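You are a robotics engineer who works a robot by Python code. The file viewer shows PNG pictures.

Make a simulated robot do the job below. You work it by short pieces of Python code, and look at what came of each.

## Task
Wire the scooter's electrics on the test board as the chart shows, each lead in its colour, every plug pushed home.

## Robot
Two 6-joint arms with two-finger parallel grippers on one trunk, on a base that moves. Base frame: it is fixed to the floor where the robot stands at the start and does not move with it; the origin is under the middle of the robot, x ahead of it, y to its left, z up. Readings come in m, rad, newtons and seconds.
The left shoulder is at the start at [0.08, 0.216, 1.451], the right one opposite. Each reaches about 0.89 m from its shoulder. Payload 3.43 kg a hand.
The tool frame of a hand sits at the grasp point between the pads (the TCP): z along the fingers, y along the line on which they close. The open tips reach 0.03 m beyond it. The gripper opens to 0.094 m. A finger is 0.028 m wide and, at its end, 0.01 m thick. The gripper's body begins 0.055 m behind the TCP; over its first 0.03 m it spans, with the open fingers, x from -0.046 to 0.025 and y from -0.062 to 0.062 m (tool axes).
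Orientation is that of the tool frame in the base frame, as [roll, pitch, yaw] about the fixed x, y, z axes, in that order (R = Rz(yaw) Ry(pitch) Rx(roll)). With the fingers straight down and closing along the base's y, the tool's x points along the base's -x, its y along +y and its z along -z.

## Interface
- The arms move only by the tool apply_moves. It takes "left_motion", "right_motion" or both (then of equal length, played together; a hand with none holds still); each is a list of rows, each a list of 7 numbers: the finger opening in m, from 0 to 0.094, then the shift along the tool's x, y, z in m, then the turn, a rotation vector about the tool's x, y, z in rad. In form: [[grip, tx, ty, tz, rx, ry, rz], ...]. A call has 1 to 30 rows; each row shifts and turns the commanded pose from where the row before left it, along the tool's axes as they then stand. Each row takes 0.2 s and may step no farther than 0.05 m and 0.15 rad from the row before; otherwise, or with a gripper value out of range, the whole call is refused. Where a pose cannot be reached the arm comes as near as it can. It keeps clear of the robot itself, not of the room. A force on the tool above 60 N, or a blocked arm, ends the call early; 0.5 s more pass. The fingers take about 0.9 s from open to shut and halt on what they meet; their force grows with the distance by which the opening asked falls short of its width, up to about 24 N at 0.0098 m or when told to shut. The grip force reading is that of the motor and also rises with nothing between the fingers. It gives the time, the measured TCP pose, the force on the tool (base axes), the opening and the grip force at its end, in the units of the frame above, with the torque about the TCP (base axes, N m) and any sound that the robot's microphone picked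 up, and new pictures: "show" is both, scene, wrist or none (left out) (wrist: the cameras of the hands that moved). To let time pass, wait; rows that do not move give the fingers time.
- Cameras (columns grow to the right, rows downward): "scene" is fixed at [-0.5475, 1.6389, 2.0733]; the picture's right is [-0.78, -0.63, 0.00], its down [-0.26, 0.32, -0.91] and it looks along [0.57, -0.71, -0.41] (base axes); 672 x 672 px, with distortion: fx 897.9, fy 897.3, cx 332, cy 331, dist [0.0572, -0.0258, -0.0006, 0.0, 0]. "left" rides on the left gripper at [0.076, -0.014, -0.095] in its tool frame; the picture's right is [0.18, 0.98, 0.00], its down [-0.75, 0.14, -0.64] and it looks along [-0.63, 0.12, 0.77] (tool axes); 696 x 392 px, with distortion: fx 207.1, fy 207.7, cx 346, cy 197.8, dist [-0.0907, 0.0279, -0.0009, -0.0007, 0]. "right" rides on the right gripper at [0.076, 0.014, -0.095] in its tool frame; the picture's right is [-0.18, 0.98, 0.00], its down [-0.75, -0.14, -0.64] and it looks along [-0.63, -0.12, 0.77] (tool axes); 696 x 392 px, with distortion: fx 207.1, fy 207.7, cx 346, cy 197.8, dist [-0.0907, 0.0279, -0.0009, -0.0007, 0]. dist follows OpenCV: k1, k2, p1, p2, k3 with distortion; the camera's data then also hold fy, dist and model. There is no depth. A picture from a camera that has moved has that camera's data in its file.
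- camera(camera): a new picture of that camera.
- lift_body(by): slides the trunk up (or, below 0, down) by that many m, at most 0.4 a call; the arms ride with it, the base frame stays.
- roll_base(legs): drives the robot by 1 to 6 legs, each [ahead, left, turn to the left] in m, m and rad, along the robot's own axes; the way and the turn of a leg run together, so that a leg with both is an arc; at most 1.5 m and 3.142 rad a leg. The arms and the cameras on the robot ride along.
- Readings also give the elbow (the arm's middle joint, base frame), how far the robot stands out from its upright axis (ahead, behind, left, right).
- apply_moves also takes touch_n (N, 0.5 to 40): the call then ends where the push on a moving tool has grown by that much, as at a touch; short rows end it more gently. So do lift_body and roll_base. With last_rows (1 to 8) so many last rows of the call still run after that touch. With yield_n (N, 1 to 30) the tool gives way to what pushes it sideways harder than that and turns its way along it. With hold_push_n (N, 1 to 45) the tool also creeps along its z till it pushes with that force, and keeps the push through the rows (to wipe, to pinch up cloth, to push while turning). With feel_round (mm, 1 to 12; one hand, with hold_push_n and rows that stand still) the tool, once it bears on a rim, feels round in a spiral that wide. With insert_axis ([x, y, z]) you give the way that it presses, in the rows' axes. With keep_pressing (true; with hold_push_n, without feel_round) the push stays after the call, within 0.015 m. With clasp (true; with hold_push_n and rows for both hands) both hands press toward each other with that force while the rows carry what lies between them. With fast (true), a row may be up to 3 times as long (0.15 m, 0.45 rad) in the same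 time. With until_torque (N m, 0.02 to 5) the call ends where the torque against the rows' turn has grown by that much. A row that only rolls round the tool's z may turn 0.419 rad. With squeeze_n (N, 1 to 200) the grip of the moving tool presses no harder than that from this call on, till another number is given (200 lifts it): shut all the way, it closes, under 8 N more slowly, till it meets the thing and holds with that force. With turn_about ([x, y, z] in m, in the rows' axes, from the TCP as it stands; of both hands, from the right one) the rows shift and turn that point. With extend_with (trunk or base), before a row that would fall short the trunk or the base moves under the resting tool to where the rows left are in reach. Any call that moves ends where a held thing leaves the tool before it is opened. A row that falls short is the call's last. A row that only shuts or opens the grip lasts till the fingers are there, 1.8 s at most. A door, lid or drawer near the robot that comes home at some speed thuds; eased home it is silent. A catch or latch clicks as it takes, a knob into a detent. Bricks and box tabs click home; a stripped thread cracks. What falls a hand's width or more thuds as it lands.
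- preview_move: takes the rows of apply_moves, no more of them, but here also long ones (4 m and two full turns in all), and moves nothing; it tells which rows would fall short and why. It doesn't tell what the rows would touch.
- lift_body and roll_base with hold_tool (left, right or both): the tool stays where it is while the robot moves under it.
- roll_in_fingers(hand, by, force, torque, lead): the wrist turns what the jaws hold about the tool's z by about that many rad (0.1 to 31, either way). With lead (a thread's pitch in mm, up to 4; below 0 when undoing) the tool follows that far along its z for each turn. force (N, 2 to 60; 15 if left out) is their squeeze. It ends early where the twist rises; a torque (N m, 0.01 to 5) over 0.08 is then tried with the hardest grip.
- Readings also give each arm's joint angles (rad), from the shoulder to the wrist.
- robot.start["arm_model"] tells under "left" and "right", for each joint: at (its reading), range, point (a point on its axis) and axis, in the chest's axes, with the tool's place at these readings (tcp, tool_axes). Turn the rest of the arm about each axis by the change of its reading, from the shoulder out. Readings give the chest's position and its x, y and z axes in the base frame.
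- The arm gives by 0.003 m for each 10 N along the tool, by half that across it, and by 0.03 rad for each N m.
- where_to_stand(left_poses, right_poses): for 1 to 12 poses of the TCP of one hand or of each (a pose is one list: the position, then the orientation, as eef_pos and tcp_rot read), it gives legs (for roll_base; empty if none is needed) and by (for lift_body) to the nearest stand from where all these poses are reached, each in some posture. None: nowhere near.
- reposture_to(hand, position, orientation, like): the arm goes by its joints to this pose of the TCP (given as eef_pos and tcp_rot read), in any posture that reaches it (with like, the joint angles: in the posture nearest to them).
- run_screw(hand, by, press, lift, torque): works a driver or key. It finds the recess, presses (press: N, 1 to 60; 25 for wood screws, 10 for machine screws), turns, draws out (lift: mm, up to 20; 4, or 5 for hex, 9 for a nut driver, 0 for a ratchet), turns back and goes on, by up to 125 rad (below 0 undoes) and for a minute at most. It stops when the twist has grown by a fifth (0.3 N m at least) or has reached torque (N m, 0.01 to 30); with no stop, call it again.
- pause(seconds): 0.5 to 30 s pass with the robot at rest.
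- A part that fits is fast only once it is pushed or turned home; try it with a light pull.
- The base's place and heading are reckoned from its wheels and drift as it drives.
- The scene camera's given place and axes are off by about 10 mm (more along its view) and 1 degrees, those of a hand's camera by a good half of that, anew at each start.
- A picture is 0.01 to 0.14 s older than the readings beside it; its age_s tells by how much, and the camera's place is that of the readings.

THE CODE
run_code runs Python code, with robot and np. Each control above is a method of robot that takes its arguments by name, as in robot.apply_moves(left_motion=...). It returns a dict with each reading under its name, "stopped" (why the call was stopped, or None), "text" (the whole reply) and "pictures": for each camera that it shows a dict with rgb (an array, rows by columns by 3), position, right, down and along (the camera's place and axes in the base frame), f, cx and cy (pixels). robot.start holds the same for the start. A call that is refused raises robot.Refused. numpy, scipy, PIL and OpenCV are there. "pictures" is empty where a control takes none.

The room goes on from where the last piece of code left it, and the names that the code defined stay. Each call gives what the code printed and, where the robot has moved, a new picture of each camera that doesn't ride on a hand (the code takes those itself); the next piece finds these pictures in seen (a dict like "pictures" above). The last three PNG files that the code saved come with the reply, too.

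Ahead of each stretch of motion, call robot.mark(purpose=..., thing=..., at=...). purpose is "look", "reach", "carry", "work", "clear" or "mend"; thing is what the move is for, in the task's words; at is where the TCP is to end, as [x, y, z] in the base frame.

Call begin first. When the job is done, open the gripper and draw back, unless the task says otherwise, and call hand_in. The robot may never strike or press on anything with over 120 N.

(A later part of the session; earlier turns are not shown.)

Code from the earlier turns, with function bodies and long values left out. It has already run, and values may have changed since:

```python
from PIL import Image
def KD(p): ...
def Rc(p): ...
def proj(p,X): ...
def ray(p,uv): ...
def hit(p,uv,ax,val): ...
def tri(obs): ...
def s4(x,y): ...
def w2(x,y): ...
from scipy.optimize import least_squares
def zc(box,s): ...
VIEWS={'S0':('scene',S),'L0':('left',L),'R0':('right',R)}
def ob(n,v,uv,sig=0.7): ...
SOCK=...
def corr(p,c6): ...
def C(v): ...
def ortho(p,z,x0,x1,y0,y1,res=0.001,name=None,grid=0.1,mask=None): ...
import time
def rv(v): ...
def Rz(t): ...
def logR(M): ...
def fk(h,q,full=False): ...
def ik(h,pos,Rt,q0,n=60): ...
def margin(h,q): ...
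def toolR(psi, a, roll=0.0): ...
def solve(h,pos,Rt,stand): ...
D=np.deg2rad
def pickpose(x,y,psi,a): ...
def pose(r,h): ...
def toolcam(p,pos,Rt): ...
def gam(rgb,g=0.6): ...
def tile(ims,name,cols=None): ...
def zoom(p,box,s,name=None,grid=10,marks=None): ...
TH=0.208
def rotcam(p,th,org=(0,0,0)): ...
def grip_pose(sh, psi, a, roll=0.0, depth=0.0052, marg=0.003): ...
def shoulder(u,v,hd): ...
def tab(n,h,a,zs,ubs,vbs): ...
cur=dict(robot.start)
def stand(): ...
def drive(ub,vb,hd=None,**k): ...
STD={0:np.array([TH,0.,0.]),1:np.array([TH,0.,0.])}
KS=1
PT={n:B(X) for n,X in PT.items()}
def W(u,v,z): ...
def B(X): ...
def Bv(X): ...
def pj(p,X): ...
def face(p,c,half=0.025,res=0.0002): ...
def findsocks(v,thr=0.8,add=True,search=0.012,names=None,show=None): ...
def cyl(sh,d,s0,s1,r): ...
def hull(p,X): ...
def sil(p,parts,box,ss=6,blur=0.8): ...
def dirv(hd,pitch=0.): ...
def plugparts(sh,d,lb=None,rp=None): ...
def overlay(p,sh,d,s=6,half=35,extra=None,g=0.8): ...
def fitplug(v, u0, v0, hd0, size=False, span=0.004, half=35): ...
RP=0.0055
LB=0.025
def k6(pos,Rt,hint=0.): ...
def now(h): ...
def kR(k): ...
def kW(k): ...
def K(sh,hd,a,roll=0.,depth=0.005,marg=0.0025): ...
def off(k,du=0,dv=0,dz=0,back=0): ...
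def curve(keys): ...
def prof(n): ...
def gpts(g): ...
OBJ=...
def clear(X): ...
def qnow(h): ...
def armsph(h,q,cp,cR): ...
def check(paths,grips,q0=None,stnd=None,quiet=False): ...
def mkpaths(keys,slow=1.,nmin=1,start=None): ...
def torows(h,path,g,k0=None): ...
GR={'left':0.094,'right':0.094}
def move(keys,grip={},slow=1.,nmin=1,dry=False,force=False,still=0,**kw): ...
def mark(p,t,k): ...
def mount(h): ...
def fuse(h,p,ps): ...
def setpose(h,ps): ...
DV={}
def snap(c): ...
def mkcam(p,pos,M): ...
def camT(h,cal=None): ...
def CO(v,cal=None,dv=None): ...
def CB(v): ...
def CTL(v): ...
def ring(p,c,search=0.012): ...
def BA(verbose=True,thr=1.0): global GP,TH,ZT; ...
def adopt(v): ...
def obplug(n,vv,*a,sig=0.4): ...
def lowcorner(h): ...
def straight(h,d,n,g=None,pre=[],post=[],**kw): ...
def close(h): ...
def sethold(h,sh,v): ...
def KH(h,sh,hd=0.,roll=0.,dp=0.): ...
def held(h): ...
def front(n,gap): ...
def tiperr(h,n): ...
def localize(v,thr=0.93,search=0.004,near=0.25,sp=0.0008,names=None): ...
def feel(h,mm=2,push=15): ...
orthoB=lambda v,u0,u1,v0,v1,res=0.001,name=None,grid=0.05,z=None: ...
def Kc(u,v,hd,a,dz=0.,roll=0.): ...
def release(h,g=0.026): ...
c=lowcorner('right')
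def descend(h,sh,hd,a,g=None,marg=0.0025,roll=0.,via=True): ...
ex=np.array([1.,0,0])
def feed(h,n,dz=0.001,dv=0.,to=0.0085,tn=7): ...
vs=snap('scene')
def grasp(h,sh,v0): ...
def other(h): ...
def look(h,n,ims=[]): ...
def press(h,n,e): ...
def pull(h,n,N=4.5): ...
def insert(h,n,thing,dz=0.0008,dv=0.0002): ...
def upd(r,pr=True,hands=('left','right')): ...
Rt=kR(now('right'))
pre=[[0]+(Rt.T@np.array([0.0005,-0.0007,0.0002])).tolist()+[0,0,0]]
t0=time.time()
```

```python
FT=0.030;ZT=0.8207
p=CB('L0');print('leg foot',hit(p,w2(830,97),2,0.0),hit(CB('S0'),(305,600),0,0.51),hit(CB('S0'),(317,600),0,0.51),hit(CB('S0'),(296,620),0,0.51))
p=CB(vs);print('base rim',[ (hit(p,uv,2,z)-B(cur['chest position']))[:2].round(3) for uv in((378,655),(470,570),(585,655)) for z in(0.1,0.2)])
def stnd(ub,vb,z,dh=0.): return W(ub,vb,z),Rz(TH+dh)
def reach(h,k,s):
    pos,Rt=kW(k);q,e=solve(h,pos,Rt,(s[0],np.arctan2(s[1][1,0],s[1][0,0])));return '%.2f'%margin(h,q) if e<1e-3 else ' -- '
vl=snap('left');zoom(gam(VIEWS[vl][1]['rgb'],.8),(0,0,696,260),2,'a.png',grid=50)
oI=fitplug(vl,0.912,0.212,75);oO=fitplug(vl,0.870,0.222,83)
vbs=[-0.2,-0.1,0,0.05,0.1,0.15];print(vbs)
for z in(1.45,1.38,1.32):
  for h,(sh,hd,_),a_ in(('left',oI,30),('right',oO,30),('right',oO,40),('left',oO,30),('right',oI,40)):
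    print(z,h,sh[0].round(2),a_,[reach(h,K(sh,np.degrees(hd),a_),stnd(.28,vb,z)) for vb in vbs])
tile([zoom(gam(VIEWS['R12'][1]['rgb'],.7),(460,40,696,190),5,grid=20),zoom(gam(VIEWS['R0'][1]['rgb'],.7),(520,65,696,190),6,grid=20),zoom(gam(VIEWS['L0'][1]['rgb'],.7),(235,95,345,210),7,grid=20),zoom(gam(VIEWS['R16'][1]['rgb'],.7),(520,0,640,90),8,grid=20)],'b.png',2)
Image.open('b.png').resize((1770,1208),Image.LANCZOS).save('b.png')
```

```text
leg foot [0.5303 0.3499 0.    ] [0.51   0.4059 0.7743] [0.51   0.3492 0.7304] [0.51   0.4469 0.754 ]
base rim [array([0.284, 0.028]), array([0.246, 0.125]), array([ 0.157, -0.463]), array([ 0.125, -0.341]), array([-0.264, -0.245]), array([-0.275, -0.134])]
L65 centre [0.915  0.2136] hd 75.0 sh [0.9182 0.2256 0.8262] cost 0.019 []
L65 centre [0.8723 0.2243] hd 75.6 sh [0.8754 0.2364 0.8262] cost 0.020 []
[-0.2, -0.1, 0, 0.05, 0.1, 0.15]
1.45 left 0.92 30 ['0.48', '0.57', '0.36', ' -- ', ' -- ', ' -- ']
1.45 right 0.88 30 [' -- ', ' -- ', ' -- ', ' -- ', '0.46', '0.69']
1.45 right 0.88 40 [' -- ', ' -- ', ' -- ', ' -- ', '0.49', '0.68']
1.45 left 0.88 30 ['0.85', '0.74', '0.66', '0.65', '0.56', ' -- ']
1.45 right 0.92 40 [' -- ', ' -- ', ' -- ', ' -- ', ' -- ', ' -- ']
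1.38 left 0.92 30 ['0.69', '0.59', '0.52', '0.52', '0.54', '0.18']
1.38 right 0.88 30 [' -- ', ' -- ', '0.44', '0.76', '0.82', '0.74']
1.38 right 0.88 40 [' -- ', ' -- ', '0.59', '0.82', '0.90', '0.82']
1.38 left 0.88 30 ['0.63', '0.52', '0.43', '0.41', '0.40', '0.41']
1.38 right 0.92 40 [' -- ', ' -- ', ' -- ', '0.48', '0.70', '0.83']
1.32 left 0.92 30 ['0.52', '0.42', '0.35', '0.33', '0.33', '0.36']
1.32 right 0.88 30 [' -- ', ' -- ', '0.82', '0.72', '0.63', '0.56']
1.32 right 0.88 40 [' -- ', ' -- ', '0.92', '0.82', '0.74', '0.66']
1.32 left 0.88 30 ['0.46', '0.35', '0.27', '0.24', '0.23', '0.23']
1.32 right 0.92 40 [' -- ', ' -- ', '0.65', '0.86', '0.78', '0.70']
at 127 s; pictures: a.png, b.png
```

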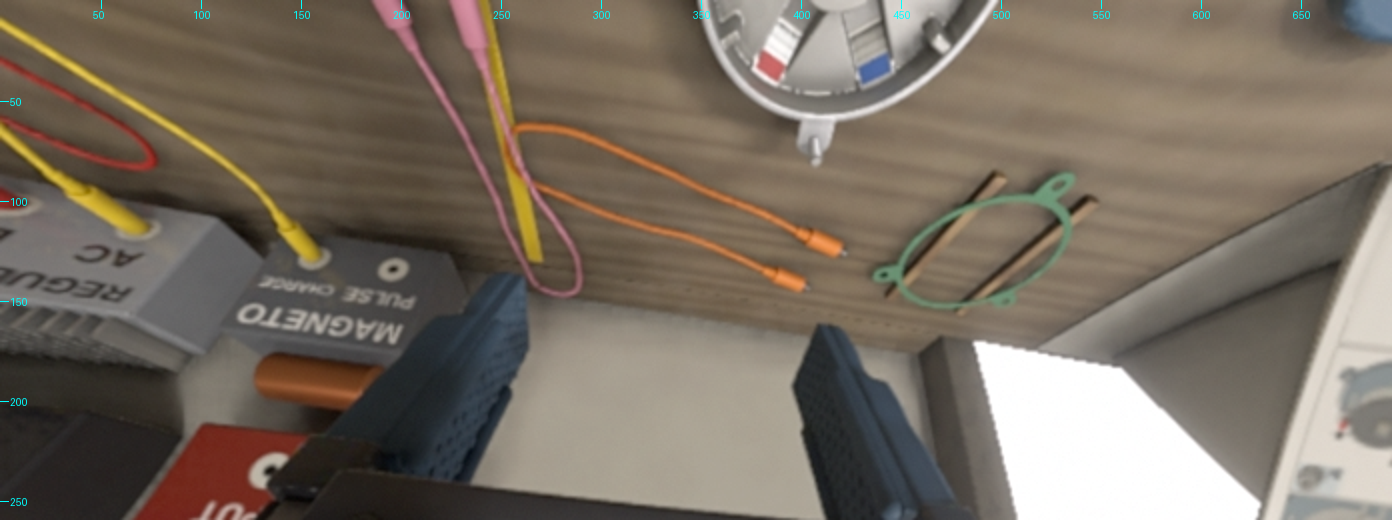

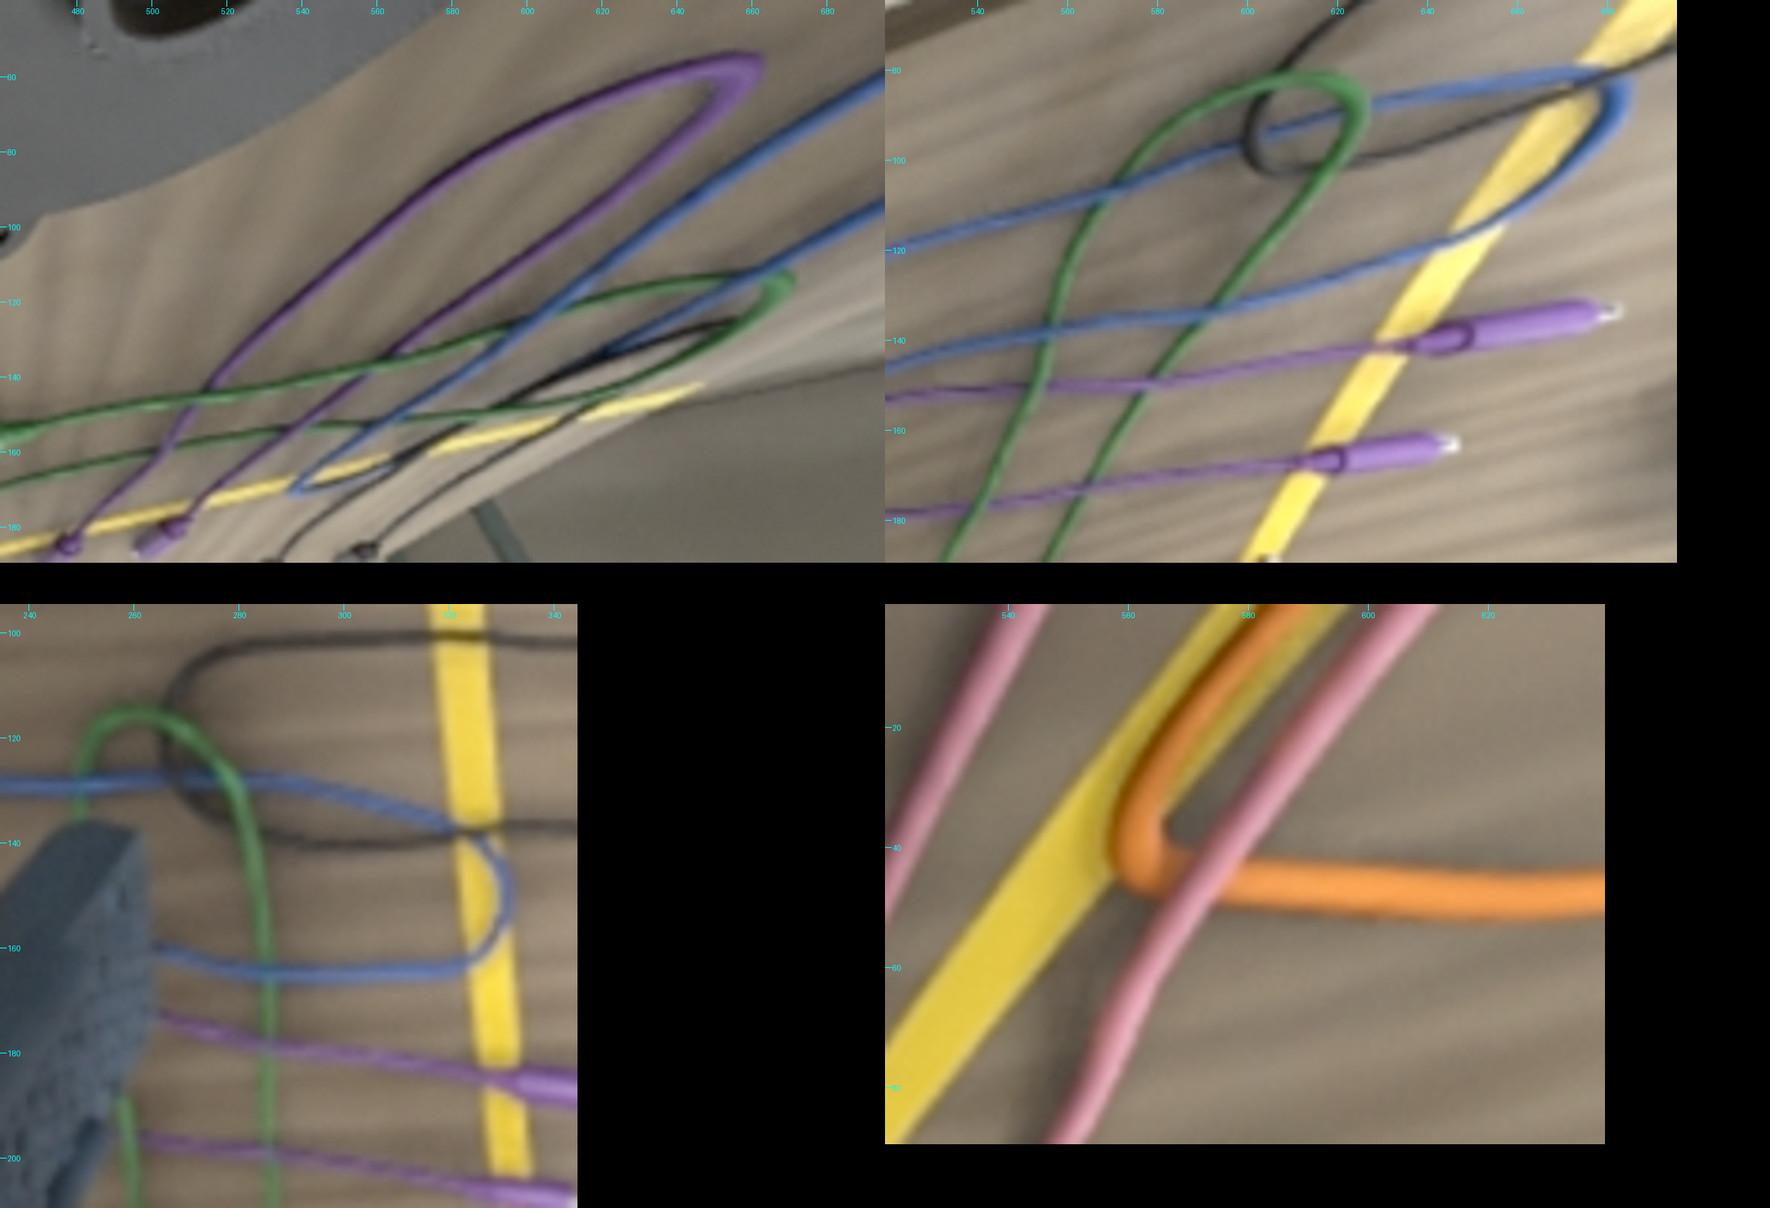

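```python
def KT(u,v,z,hd,a,roll=0.): return np.array([u,v,z,D(hd),D(a),D(roll)])
k0=now('right');kr=[off(k0,back=0.025,du=-0.004),KT(0.76,-0.37,1.08,30,30)];kl=[KT(0.81,-0.03,1.06,55,30)]
move({'right':kr,'left':kl},{'right':0.026,'left':0.028},dry=True)
mark('clear','red lead plug',kr[-1]);release('right',0.026)
move({'right':kr,'left':kl},{'left':0.028})
v=snap('right');vs=snap('scene')
zoom(gam(VIEWS[v][1]['rgb'],.8),(0,0,696,280),2,'b.png',grid=50)
tile([overlay(CB(v),PT[n],ex,s=9,half=23,g=.7) for n in('bat_charge','reg_dc','reg_ac')],'a.png');
```

```text
left rows 9 ikerr 0.0000 margin 0.11 dq 0.20 q [-0.32  0.23  1.89 -0.53 -1.9   1.05] {}
right rows 9 ikerr 0.0000 margin 0.23 dq 0.15 q [ 0.01  0.    2.24  0.27 -1.78 -0.42] {('fing', 'lowbox'): (0.0124, 0)}
 arms apart 0.183
t=128.1  | r B=[ 0.8949 -0.4169  0.8965] F=[-0.3 -1.1  0. ] grip=0.0263/0 
left rows 9 ikerr 0.0000 margin 0.11 dq 0.20 q [-0.32  0.23  1.88 -0.53 -1.9   1.05] {}
right rows 9 ikerr 0.0000 margin 0.23 dq 0.15 q [ 0.01  0.01  2.24  0.27 -1.78 -0.42] {('fing', 'lowbox'): (0.0124, 0)}
 arms apart 0.183
t=130.4  | r B=[ 0.7593 -0.3684  1.0779] F=[-0.5  0.2 -0.7] grip=0.0263/0 | l B=[ 0.8101 -0.0308  1.0603] F=[-0.1 -1.1  0.2] grip=0.0281/0 
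  err mm [-0.7  1.6 -2.1] deg [-0.07 -0.78  0.33]
  err mm [ 0.1 -0.8  0.3] deg [0.2  0.14 0.23]
at 130 s; pictures: scene, b.png, a.png
```

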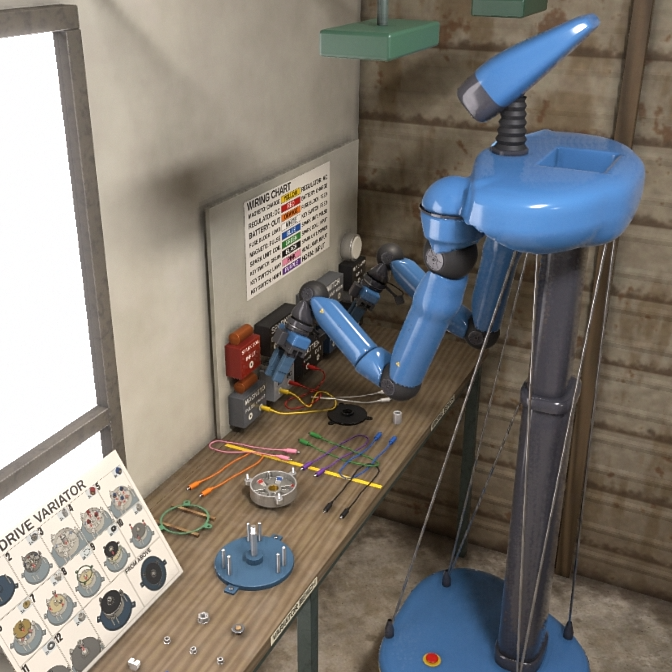

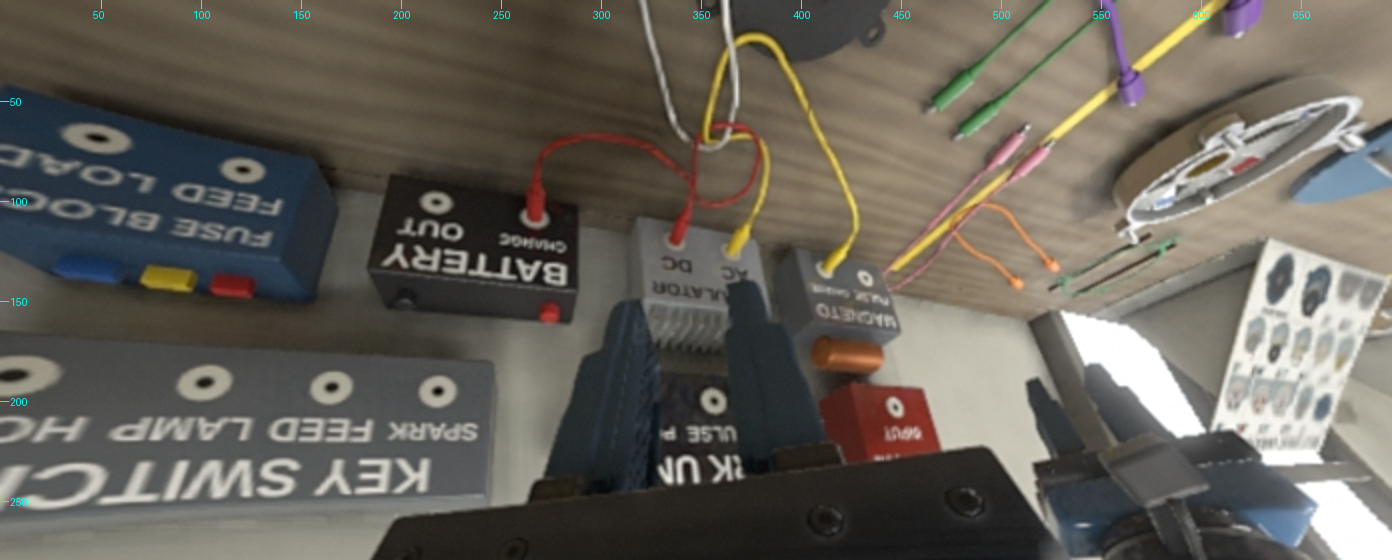

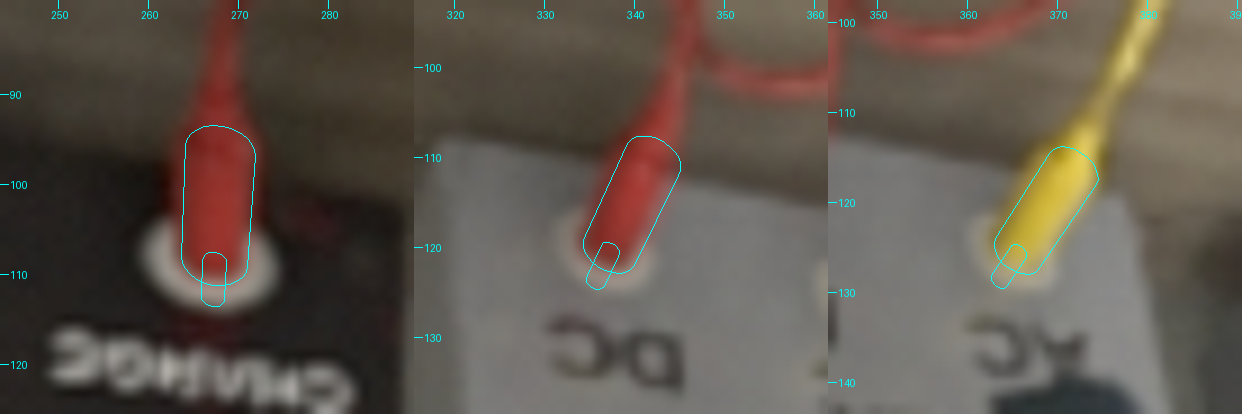

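```python
findsocks(v,search=0.005,thr=0.94);BA();ZT=0.8207
zoom(gam(VIEWS[v][1]['rgb'],.7),(310,0,410,110),8,'b.png')
def newstand():
    global KS
    STD[KS+1]=STD[KS].copy();KS+=1
robot.mark(purpose='reach',thing='orange lead',at=W(0.81,0.20,0.985).tolist())
drive(0.28,0.03);newstand()
upd(robot.lift_body(by=-0.075))
vl=snap('left');vr=snap('right')
o1=findsocks(vl,search=0.012,thr=0.92,add=False);o2=findsocks(vr,search=0.012,thr=0.92,add=False)
tile([zoom(gam(VIEWS[x][1]['rgb'],.8),(0,0,696,280),1,grid=50) for x in(vl,vr)],'a.png');
```

```text
R66 coil_in [-1.9 -1.1] 0.95; su_pulse [-1.3 -0.7] 0.96; ks_spark [-1.1 -0.5] 0.97; ks_feed [-0.9 -0.5] 0.97; ks_lamp [-0.7 -0.5] 0.97; bat_out [-0.3  0.1] 0.96; fuse_feed [0.1 0.1] 0.97; fuse_load [0.3 0.1] 0.97
cost 35.6 L [ 0.0073 -0.0003  0.0057 -0.0004  0.0018  0.0086] R [-0.0001  0.0018  0.0037 -0.0076  0.0052  0.0059] GP [0.8209 0.0135 0.0299 0.0008] STD [ 0.2152  0.0035 -0.0047] rows 0.8682 1.0183
 res []
leg [-0.0023  0.2311] 0.004218112937468932
t=132.8  | l B=[0.8091 0.2068 1.0607] F=[-0.6  0.6 -0.4] grip=0.0281/0 | r B=[ 0.7586 -0.1325  1.079 ] F=[ 0.1 -0.4  0.4] grip=0.0263/0 
[0.2698, 0.0905, 0.211] [0.2713, 0.0892, 1.4513]
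t=134.3  | l B=[0.8098 0.2071 0.9865] F=[-0.2  0.5 -0.3] grip=0.0281/0 | r B=[ 0.7594 -0.1323  1.0042] F=[ 0.7 -1.1  0. ] grip=0.0263/0 
L68 
R69 su_pulse [-1.5  0.5] 0.97; su_power [-1.3  0.1] 0.97; mag_pulse [-1.5  0.7] 0.96
at 134 s; pictures: scene, b.png, a.png
```

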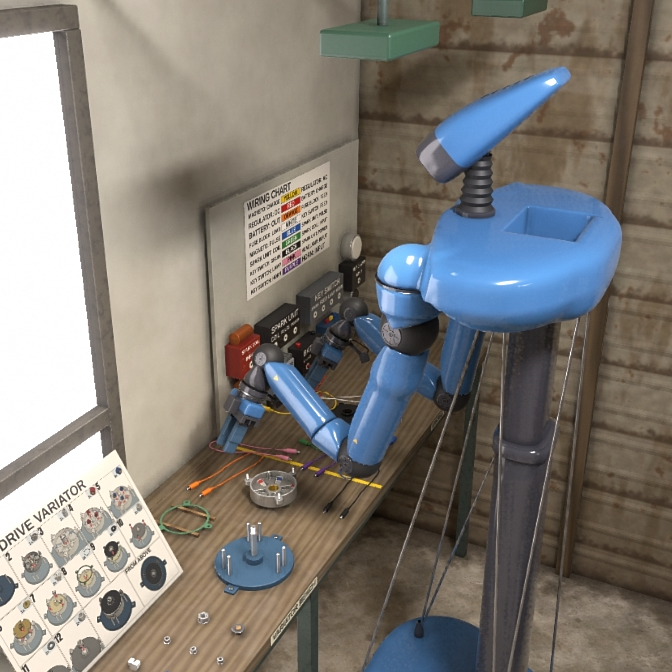

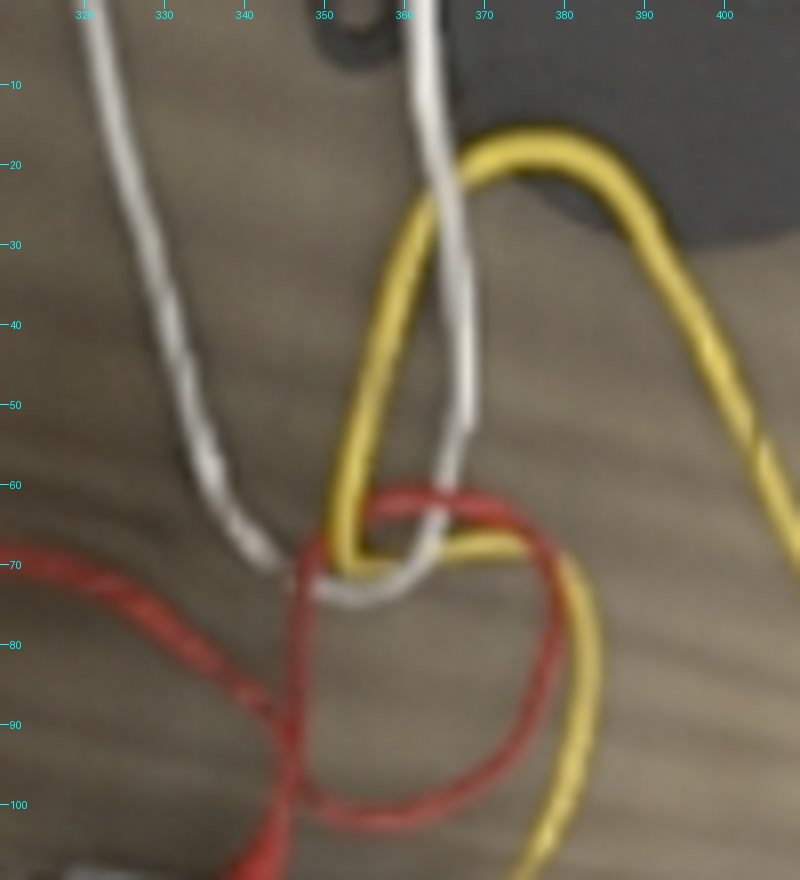

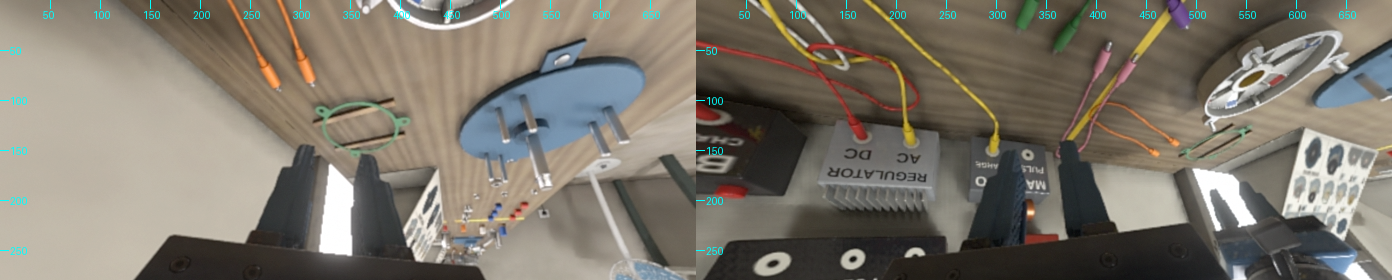

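```python
def restand(vv,search=0.008,thr=0.94):
    ob_=[]
    for v in vv:
        p=CB(v);ob_+=[(v,n,pj(p,X)) for n,(X,_) in findsocks(v,search=search,thr=thr,add=False).items()]
    t0=STD[KS].copy();c0=B(cur['chest position'])
    def tr(x): 
        a=t0[0]+x[0];t=np.array(cur['chest position'])[:2]+x[1:3]-(Rz(a)@c0)[:2];return np.r_[a,t]
    def f(x):
        t=tr(x);dv={v:x[3+6*i:9+6*i] for i,v in enumerate(vv)}
        r=[(pj(CO(v,None,dv),Rz(t[0])@PT[n]+np.r_[t[1:],0])-uv)/0.35 for v,n,uv in ob_]
        return np.r_[np.ravel(r),x[:3]/np.array([.006,.005,.005]),(x[3:].reshape(-1,6)/np.array([.0005]*3+[.0015]*3)).ravel()]
    s=least_squares(f,np.zeros(3+6*len(vv)),loss='soft_l1',x_scale=.001);STD[KS]=tr(s.x)
    global TH;TH=STD[KS][0]
    for i,v in enumerate(vv): DV[v]=s.x[3+6*i:9+6*i]
    print('restand',s.x[:3],'cost %.1f'%s.cost,len(ob_))
restand([vr])
shO,hdO,im=fitplug(vl,0.915,0.2136,75);hdO=np.degrees(hdO);oO=fitplug(vl,0.8723,0.2243,75.6)
kg=K(shO,hdO,30);kp=off(kg,dz=0.018,back=0.015)
mark('reach','orange lead plug',kp)
move({'left':[off(kp,dz=.04,back=.01,du=-.01),kp]},still=1)
v=snap('left');sh,hd,im2=fitplug(v,*(shO-dirv(D(hdO))*LB/2)[:2],hdO,span=.002,half=42);tile([im,im2],'a.png');
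```

```text
R69 su_pulse [-1.5  0.5] 0.97; su_power [-1.3  0.1] 0.97; mag_pulse [-1.5  0.7] 0.96
restand [-0.0002  0.0008 -0.0013] cost 0.7 3
L68 centre [0.9162 0.2179] hd 75.8 sh [0.9193 0.23   0.8262] cost 0.023 []
L68 centre [0.8732 0.228 ] hd 76.2 sh [0.8762 0.2401 0.8262] cost 0.021 []
left rows 6 ikerr 0.0000 margin 0.11 dq 0.23 q [-0.29  0.58  1.   -0.52 -1.6   1.6 ] {}
 arms apart 0.168
t=135.9  | l B=[0.9078 0.1934 0.885 ] F=[ 0.4  0.7 -0.4] grip=0.0281/0 
  err mm [-2.5 -1.   0.1] deg [0.   0.19 0.13]
L70 centre [0.9149 0.2169] hd 77.1 sh [0.9177 0.2291 0.8262] cost 0.034 []
at 136 s; pictures: scene, a.png
```

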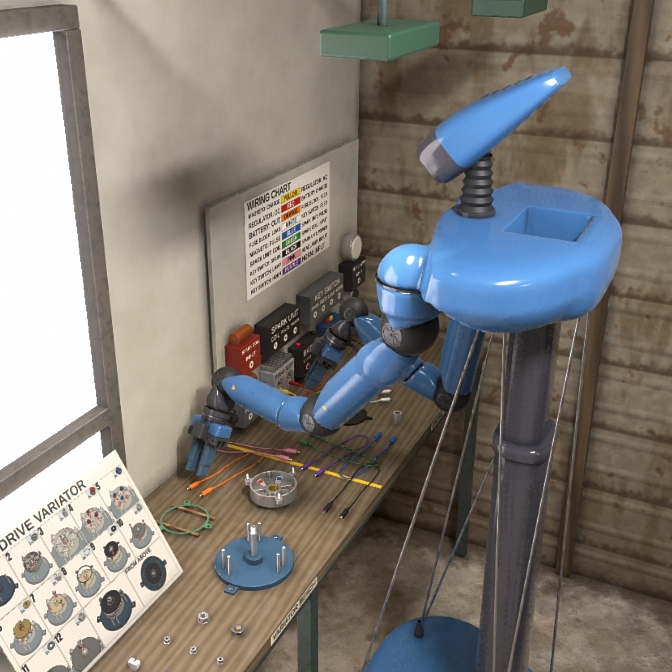

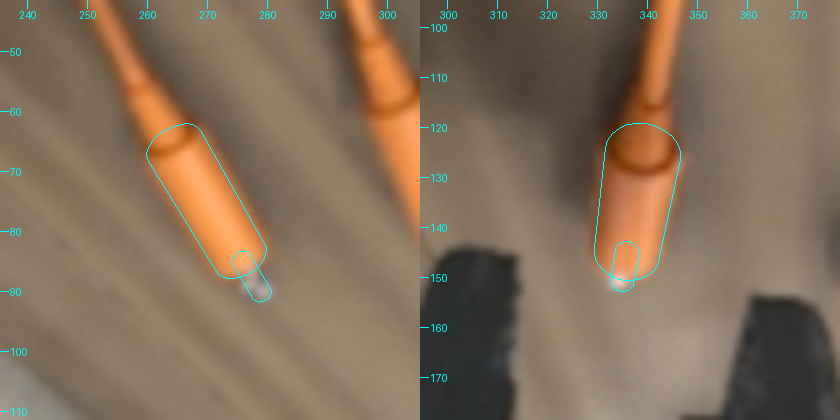

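```python
shO=(shO*.3+sh*.7);hdO=76.5
mark('reach','orange lead plug',K(shO,hdO,30))
v=descend('left',shO,hdO,30,marg=0.003);d=dirv(D(hdO))
sh,hd,im2=fitplug(v,*(shO-d*LB/2)[:2],hdO,span=.001,half=42);tile([overlay(CB(v),shO,d,half=42,s=5,g=.6),im2],'a.png');
```

```text
left rows 3 ikerr 0.0000 margin 0.43 dq 0.06 q [-0.27  0.6   0.87 -0.52 -1.51  1.65] {('fing', 'table'): (0.0025, 2)}
 arms apart 0.179
t=137.0  | l B=[0.9101 0.1988 0.8567] F=[ 1.   0.4 -0.5] grip=0.0281/0 
  err mm [-1.1 -1.7  0.8] deg [-0.14 -0.21 -0.18]
t=138.9 stopped in row 7 (left hand): the force on the tool changed by as much as was asked; the c | l B=[0.9107 0.2009 0.8533] F=[ 0.5 -0.  -0.2] grip=0.0281/0 
 low corner [0.9118 0.2035 0.8196]
L71 centre [0.9143 0.215 ] hd 76.7 sh [0.9172 0.2271 0.8262] cost 0.075 []
at 139 s; pictures: scene, a.png
```

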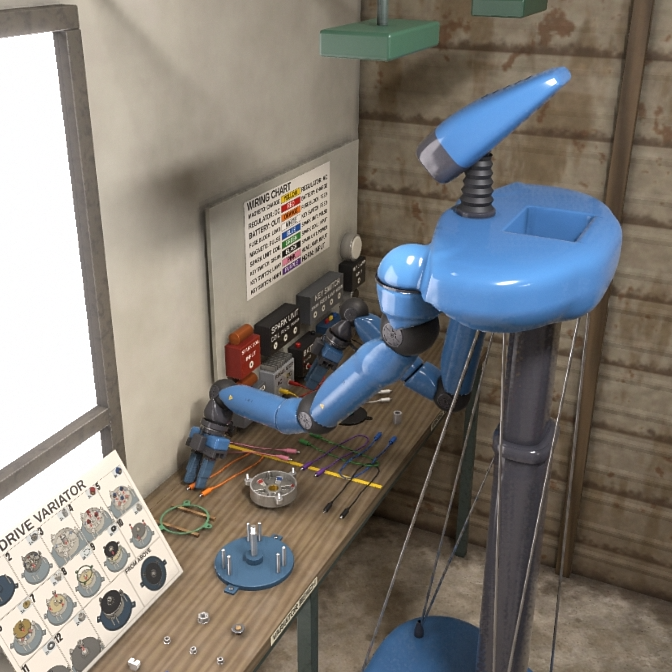

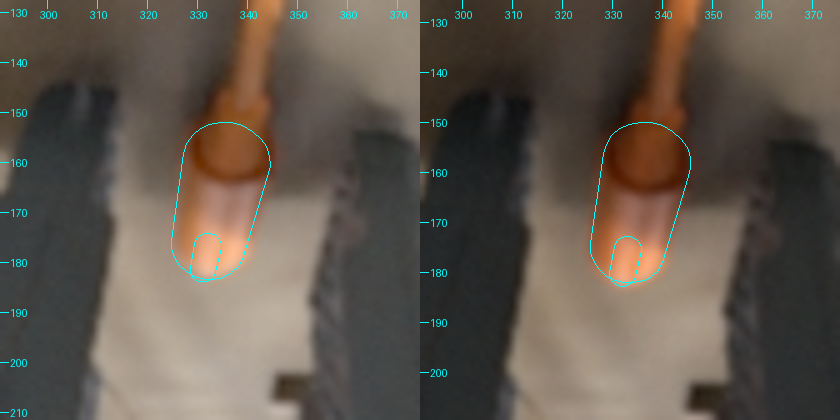

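```python
def pinz(h,v):
    c=lowcorner(h)[2]
    if abs(c-ZT)<0.002:
        d=DV.get(v,np.zeros(6)).copy();d[2]+=ZT-c;DV[v]=d;adopt(v)
    else: print('  NOT ON THE BENCH',c)
def descend(h,sh,hd,a,g=None,marg=0.003,roll=0.,via=True):
    kg=K(sh,hd,a,roll,marg=marg);g=g or GR[h]
    move({h:([off(kg,dz=.011,back=.002)] if via else [])+[off(kg,dz=.0015)]},{h:g},slow=1.5,nmin=3)
    r=straight(h,[0,0,-0.0065],7,touch_n=2.5);v=snap(h);print(' low corner',lowcorner(h));pinz(h,v)
    d=dirv(D(hd));s2,h2,im2=fitplug(v,*(sh-d*LB/2)[:2],hd,span=.001,half=42);print('  refit minus plan (mm)',((s2-sh)*1000).round(1))
    tile([overlay(CB(v),sh,d,half=42,s=5,g=.6),im2],'a.png');return v
pinz('left',v);fitplug(v,*(shO-d*LB/2)[:2],hdO,span=.001,half=42)
imL=grasp('left',shO,v)
p=CB('L65');print('frame foot',hit(p,w2(918,352),2,ZT),hit(p,w2(860,338),2,ZT),hit(p,w2(640,310),2,ZT))
s0=held('left')[0];kW1=KH('left',[0.912,0.355,1.0],72)
kgR=K(oO[0],76,35);kpR=off(kgR,dz=0.018,back=0.02)
P_=move({'left':[KH('left',s0+[0,0.004,0.025],76),kW1]},dry=True)
_,Q_=check(P_,{'left':.011},quiet=True)
P2=mkpaths({'right':[off(kpR,dv=-.06,dz=.04,du=-.02),kpR,kgR]});check(P2,{'right':.024},q0=Q_);imL.save('a.png')
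```

```text
L71 centre [0.9145 0.2165] hd 76.8 sh [0.9174 0.2286 0.8262] cost 0.084 []
t=139.6  | l B=[0.9108 0.2011 0.8539] F=[-0.4  0.4  1.7] grip=0.0105/24 
shoulder in tool [-0.0124 -0.0002  0.0384] tilt [29.7491 -0.1035]
 front corner behind shoulder by 0.0032
frame foot [0.9875 0.3834 0.8207] [0.9813 0.3142 0.8207] [0.9941 0.0986 0.8207]
left rows 8 ikerr 0.0000 margin 0.13 dq 0.13 q [-0.04  0.53  1.54 -0.52 -1.88  1.09] {}
 arms apart 0.186
right rows 13 ikerr 0.0000 margin 0.24 dq 0.20 q [-0.52  0.65  0.75  0.51 -1.01 -0.99] {('fing', 'table'): (0.0005, 12), ('body', 'housing'): (0.0021, 12)}
 arms apart 0.046
at 140 s; pictures: scene, a.png
```

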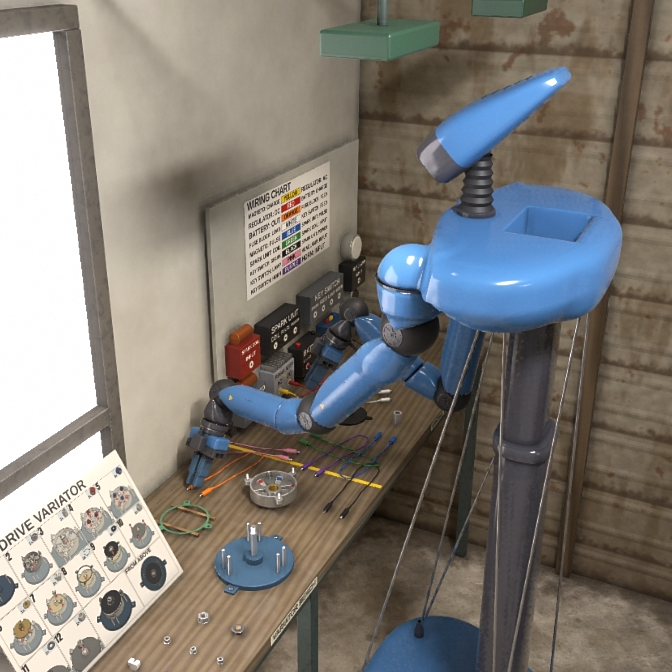

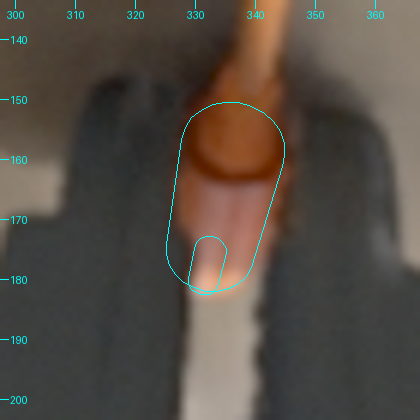

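```python
print('stud',tri([(CB('L65'),w2(816,156)),(CB('S0'),c(470,520) if callable(c) else zc((180,400),7)(470,520))]) if False else tri([(CB('L65'),w2(816,158)),(CB('S0'),zc((180,400),7)(470,520))]),'hub',tri([(CB('L1'),w2(1115,148)),(CB('S0'),zc((180,400),7)(655,615))]))
kgR=K(oO[0],76,30);kpR=off(kgR,dz=0.035,back=0.035)
keys={'left':[KH('left',s0+[0,0.004,0.025],76),kW1],'right':[KT(0.78,-0.04,0.99,55,30),off(kpR,dv=-.075,dz=.03,du=-.02)]}
mark('carry','orange lead plug',kW1)
move(keys,slow=1.2)
v=snap('right');vs=snap('scene')
tile([zoom(gam(VIEWS[v][1]['rgb'],.8),(200,0,500,220),3,grid=20),zoom(VIEWS[vs][1],(150,380,330,520),5,grid=20)],'a.png');
```

```text
stud (array([0.784 , 0.1763, 0.8732]), [array([-0.1,  0.6]), array([0.2, 0.1])]) hub (array([0.7195, 0.1639, 0.8465]), [array([-0.1,  0.2]), array([0.1, 0. ])])
left rows 11 ikerr 0.0000 margin 0.13 dq 0.10 q [-0.04  0.53  1.54 -0.52 -1.88  1.09] {('fing', 'table'): (0.0101, 0)}
right rows 11 ikerr 0.0000 margin 0.23 dq 0.12 q [-0.41  0.44  1.43  0.41 -1.54 -0.86] {}
 arms apart 0.067
t=142.2  | l B=[0.9027 0.3261 1.0281] F=[ 0.2 -0.8 -0.1] grip=0.0105/23 | r B=[0.8447 0.1201 0.9478] F=[0.4 1.  0. ] grip=0.0263/0 
  err mm [-0.1 -0.5  0.9] deg [0.13 0.22 0.13]
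  err mm [-0.2  0.2 -1.4] deg [-0.09 -0.21  0.13]
at 142 s; pictures: scene, a.png
```

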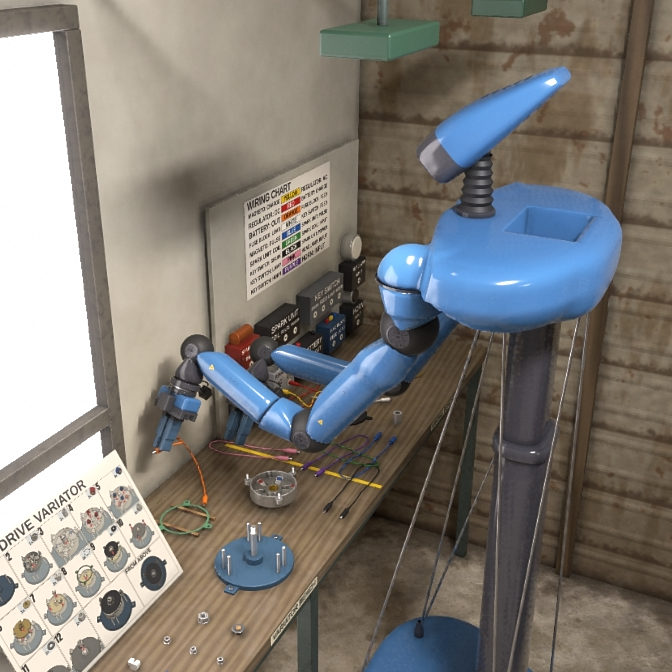

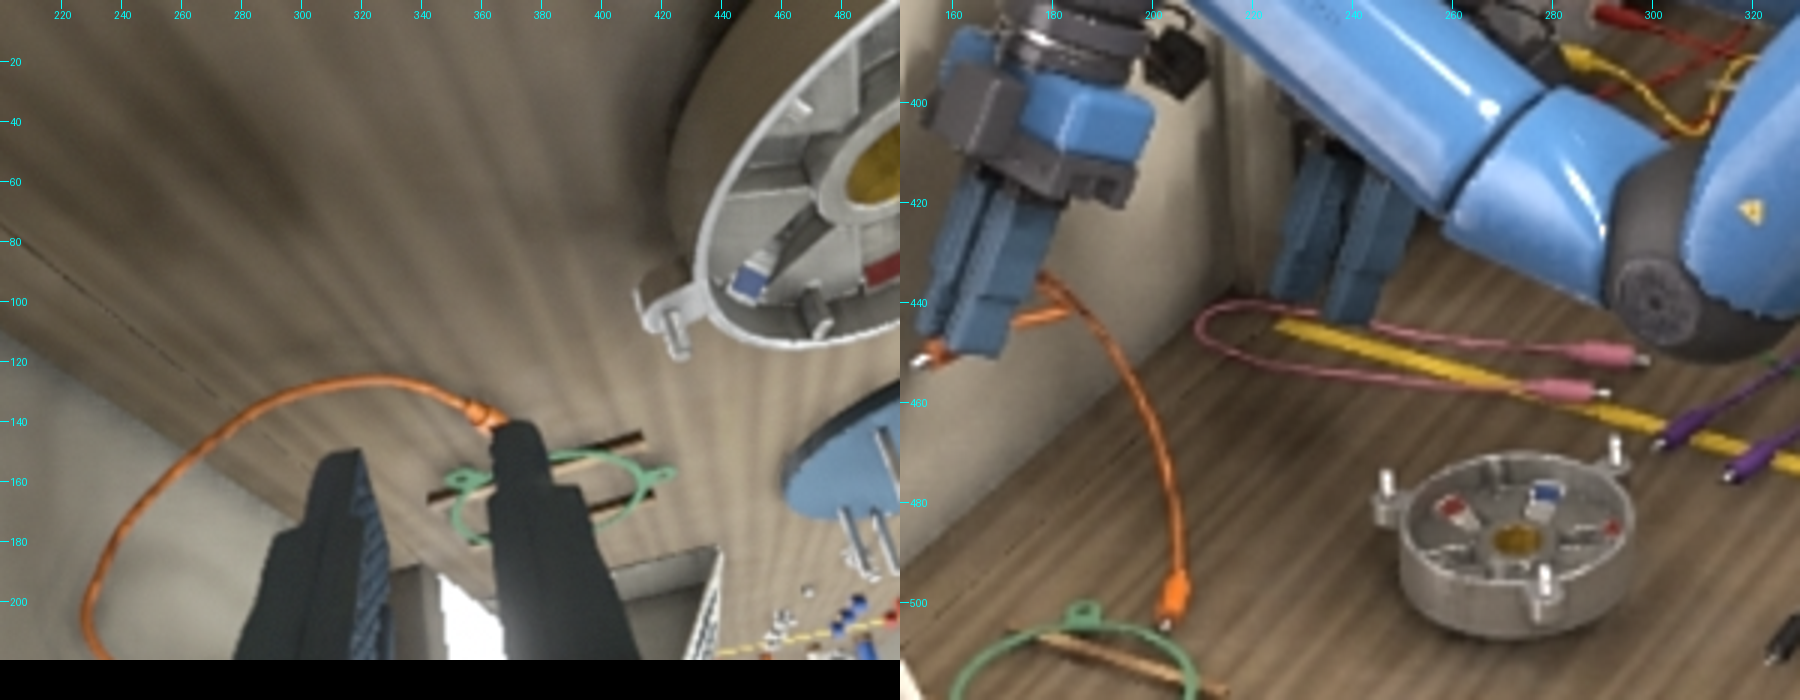

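```python
vl=snap('left')
tile([zoom(gam(VIEWS[v][1]['rgb'],.8),(335,115,385,165),12),zoom(gam(VIEWS[vs][1]['rgb'],.8),(180,470,230,520),12)],'a.png')
tile([zoom(gam(VIEWS[vl][1]['rgb'],.8),(0,0,696,300),1,grid=50),zoom(gam(VIEWS[v][1]['rgb'],.8),(0,0,696,392),1,grid=50)],'b.png');
```

```text
at 143 s; pictures: a.png, b.png
```

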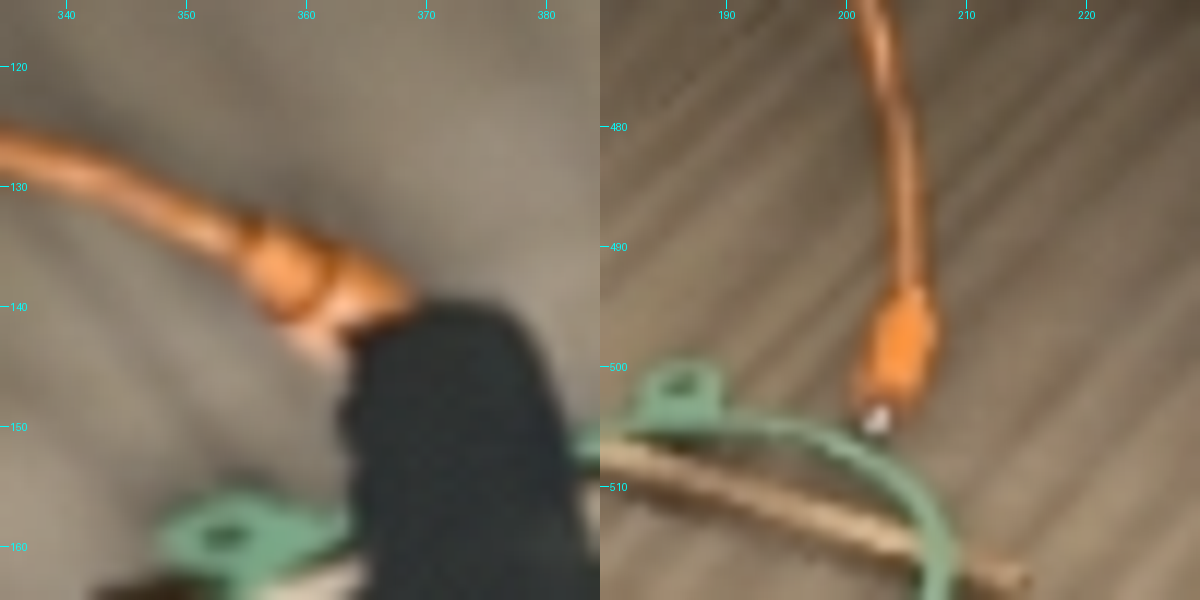

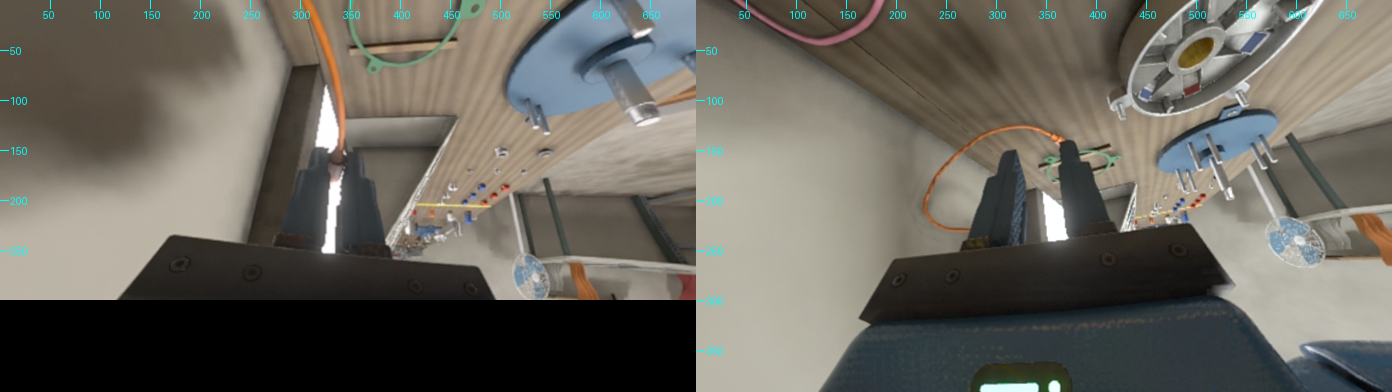

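```python
pr,ps=CB(v),CB(vs)
print('rear',tri([(pr,(358.7,137.7)),(ps,(205.0,496.6))]),'boot',tri([(pr,(355.3,135.6)),(ps,(205.3,493.6))]))
print('tip on table',hit(ps,(202.4,504.6),2,ZT+RP),hit(ps,(202.4,504.6),2,ZT+.002))
def curve3(p1,c1,p2,c2):
    c2=np.array(c2,float);t=np.linspace(0,len(c2)-1,200);cc=np.c_[[np.interp(t,np.arange(len(c2)),c2[:,i]) for i in(0,1)]].T
    for uv in c1:
        best=min((tri([(p1,np.array(uv,float)),(p2,x)]) for x in cc),key=lambda r:np.abs(r[1][0]).sum());print(uv,best[0].round(3),best[1][0])
zs=zc((150,380),5);zr=zc((200,0),3)
curve3(pr,[zr(*x) for x in((420,387),(370,380),(300,393),(220,440),(140,510),(88,600))],ps,[zs(x-900,y) for x,y in((1177,570),(1175,510),(1160,440),(1130,375),(1090,320),(1040,275))])
```

```text
rear (array([0.863 , 0.2414, 0.8251]), [array([ 0.2, -0.2]), array([-0.1, -0.1])]) boot (array([0.866 , 0.2335, 0.827 ]), [array([-0.5,  0.6]), array([0.3, 0.2])])
tip on table [0.8493 0.273  0.8262] [0.8522 0.2689 0.8227]
(339.5, 128.5) [0.88  0.216 0.821] [-0.  0.]
(322.8333333333333, 126.16666666666667) [0.893 0.197 0.826] [-0.  0.]
(299.5, 130.5) [0.912 0.176 0.839] [ 0.1 -0.1]
(272.8333333333333, 146.16666666666666) [0.935 0.159 0.861] [-0.1  0.1]
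(246.16666666666666, 169.5) [0.961 0.15  0.884] [ 0. -0.]
(228.83333333333334, 199.5) [0.987 0.154 0.91 ] [-0.1  0.1]
at 143 s; pictures: none, as the robot has not moved
```

```python
OBJ[0]=('housing',.72,.164,.06,.042);OBJ.append(('stud',.784,.176,.01,.056));OBJ.append(('stud2',.695,.10,.015,.056));OBJ.append(('stud3',.675,.215,.015,.056))
shB=np.array([0.8535,0.2645,ZT+RP])
for ub,vb,z,dh in[(.28,.03,1.376,0),(.32,.05,1.376,0),(.32,.06,1.376,.15),(.31,.06,1.376,.2),(.30,.07,1.376,.25),(.28,.03,1.376,.35),(.28,.03,1.30,0),(.32,.03,1.33,0)]:
    s=stnd(ub,vb,z,dh);print(ub,vb,z,dh,[reach('right',K(shB,112,a_),s) for a_ in(22,30,38)],'left',reach('left',now('left'),s),'right now',reach('right',now('right'),s))
```

```text
0.28 0.03 1.376 0 [' -- ', ' -- ', ' -- '] left 0.13 right now 0.47
0.32 0.05 1.376 0 ['0.35', '0.27', ' -- '] left 0.05 right now 0.40
0.32 0.06 1.376 0.15 ['0.58', '0.60', '0.63'] left 0.09 right now 0.35
0.31 0.06 1.376 0.2 ['0.57', '0.59', '0.62'] left 0.12 right now 0.35
0.3 0.07 1.376 0.25 ['0.53', '0.56', '0.58'] left 0.16 right now 0.33
0.28 0.03 1.376 0.35 ['0.59', '0.62', '0.64'] left 0.28 right now 0.36
0.28 0.03 1.3 0 [' -- ', ' -- ', ' -- '] left  --  right now 0.28
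0.32 0.03 1.33 0 ['0.58', '0.58', '0.52'] left  --  right now 0.31
at 143 s; pictures: none, as the robot has not moved
```

```python
mark('reach','orange lead plug',now('right'))
r=upd(robot.roll_base(legs=[[0,0,0.33]],hold_tool='both'));newstand();print(cur['robot x, y, heading'],qnow('left'),qnow('right'))
kg=K(shB,112,27);kp=off(kg,dz=0.03,back=0.02)
move({'right':[kp]},dry=True)
v=snap('right');vs=snap('scene')
tile([zoom(gam(VIEWS[v][1]['rgb'],.8),(200,0,500,220),3,grid=20),zoom(VIEWS[vs][1],(150,380,330,520),5,grid=20)],'a.png');
```

```text
t=146.0  | l B=[0.9017 0.3291 1.0273] F=[ 0.3  0.  -0.2] grip=0.0105/24 | r B=[0.8444 0.1216 0.9487] F=[ 0.9  0.4 -0.7] grip=0.0263/0 
[0.2747, 0.0858, 0.546] [-0.391  0.75   1.155 -0.513 -1.74   1.19 ] [-0.059  0.234  1.747  0.421 -1.646 -0.838]
right rows 7 ikerr 0.0000 margin 0.37 dq 0.14 q [-0.21  0.61  1.03  0.46 -1.56 -1.4 ] {}
 arms apart 0.006
at 146 s; pictures: scene, a.png
```

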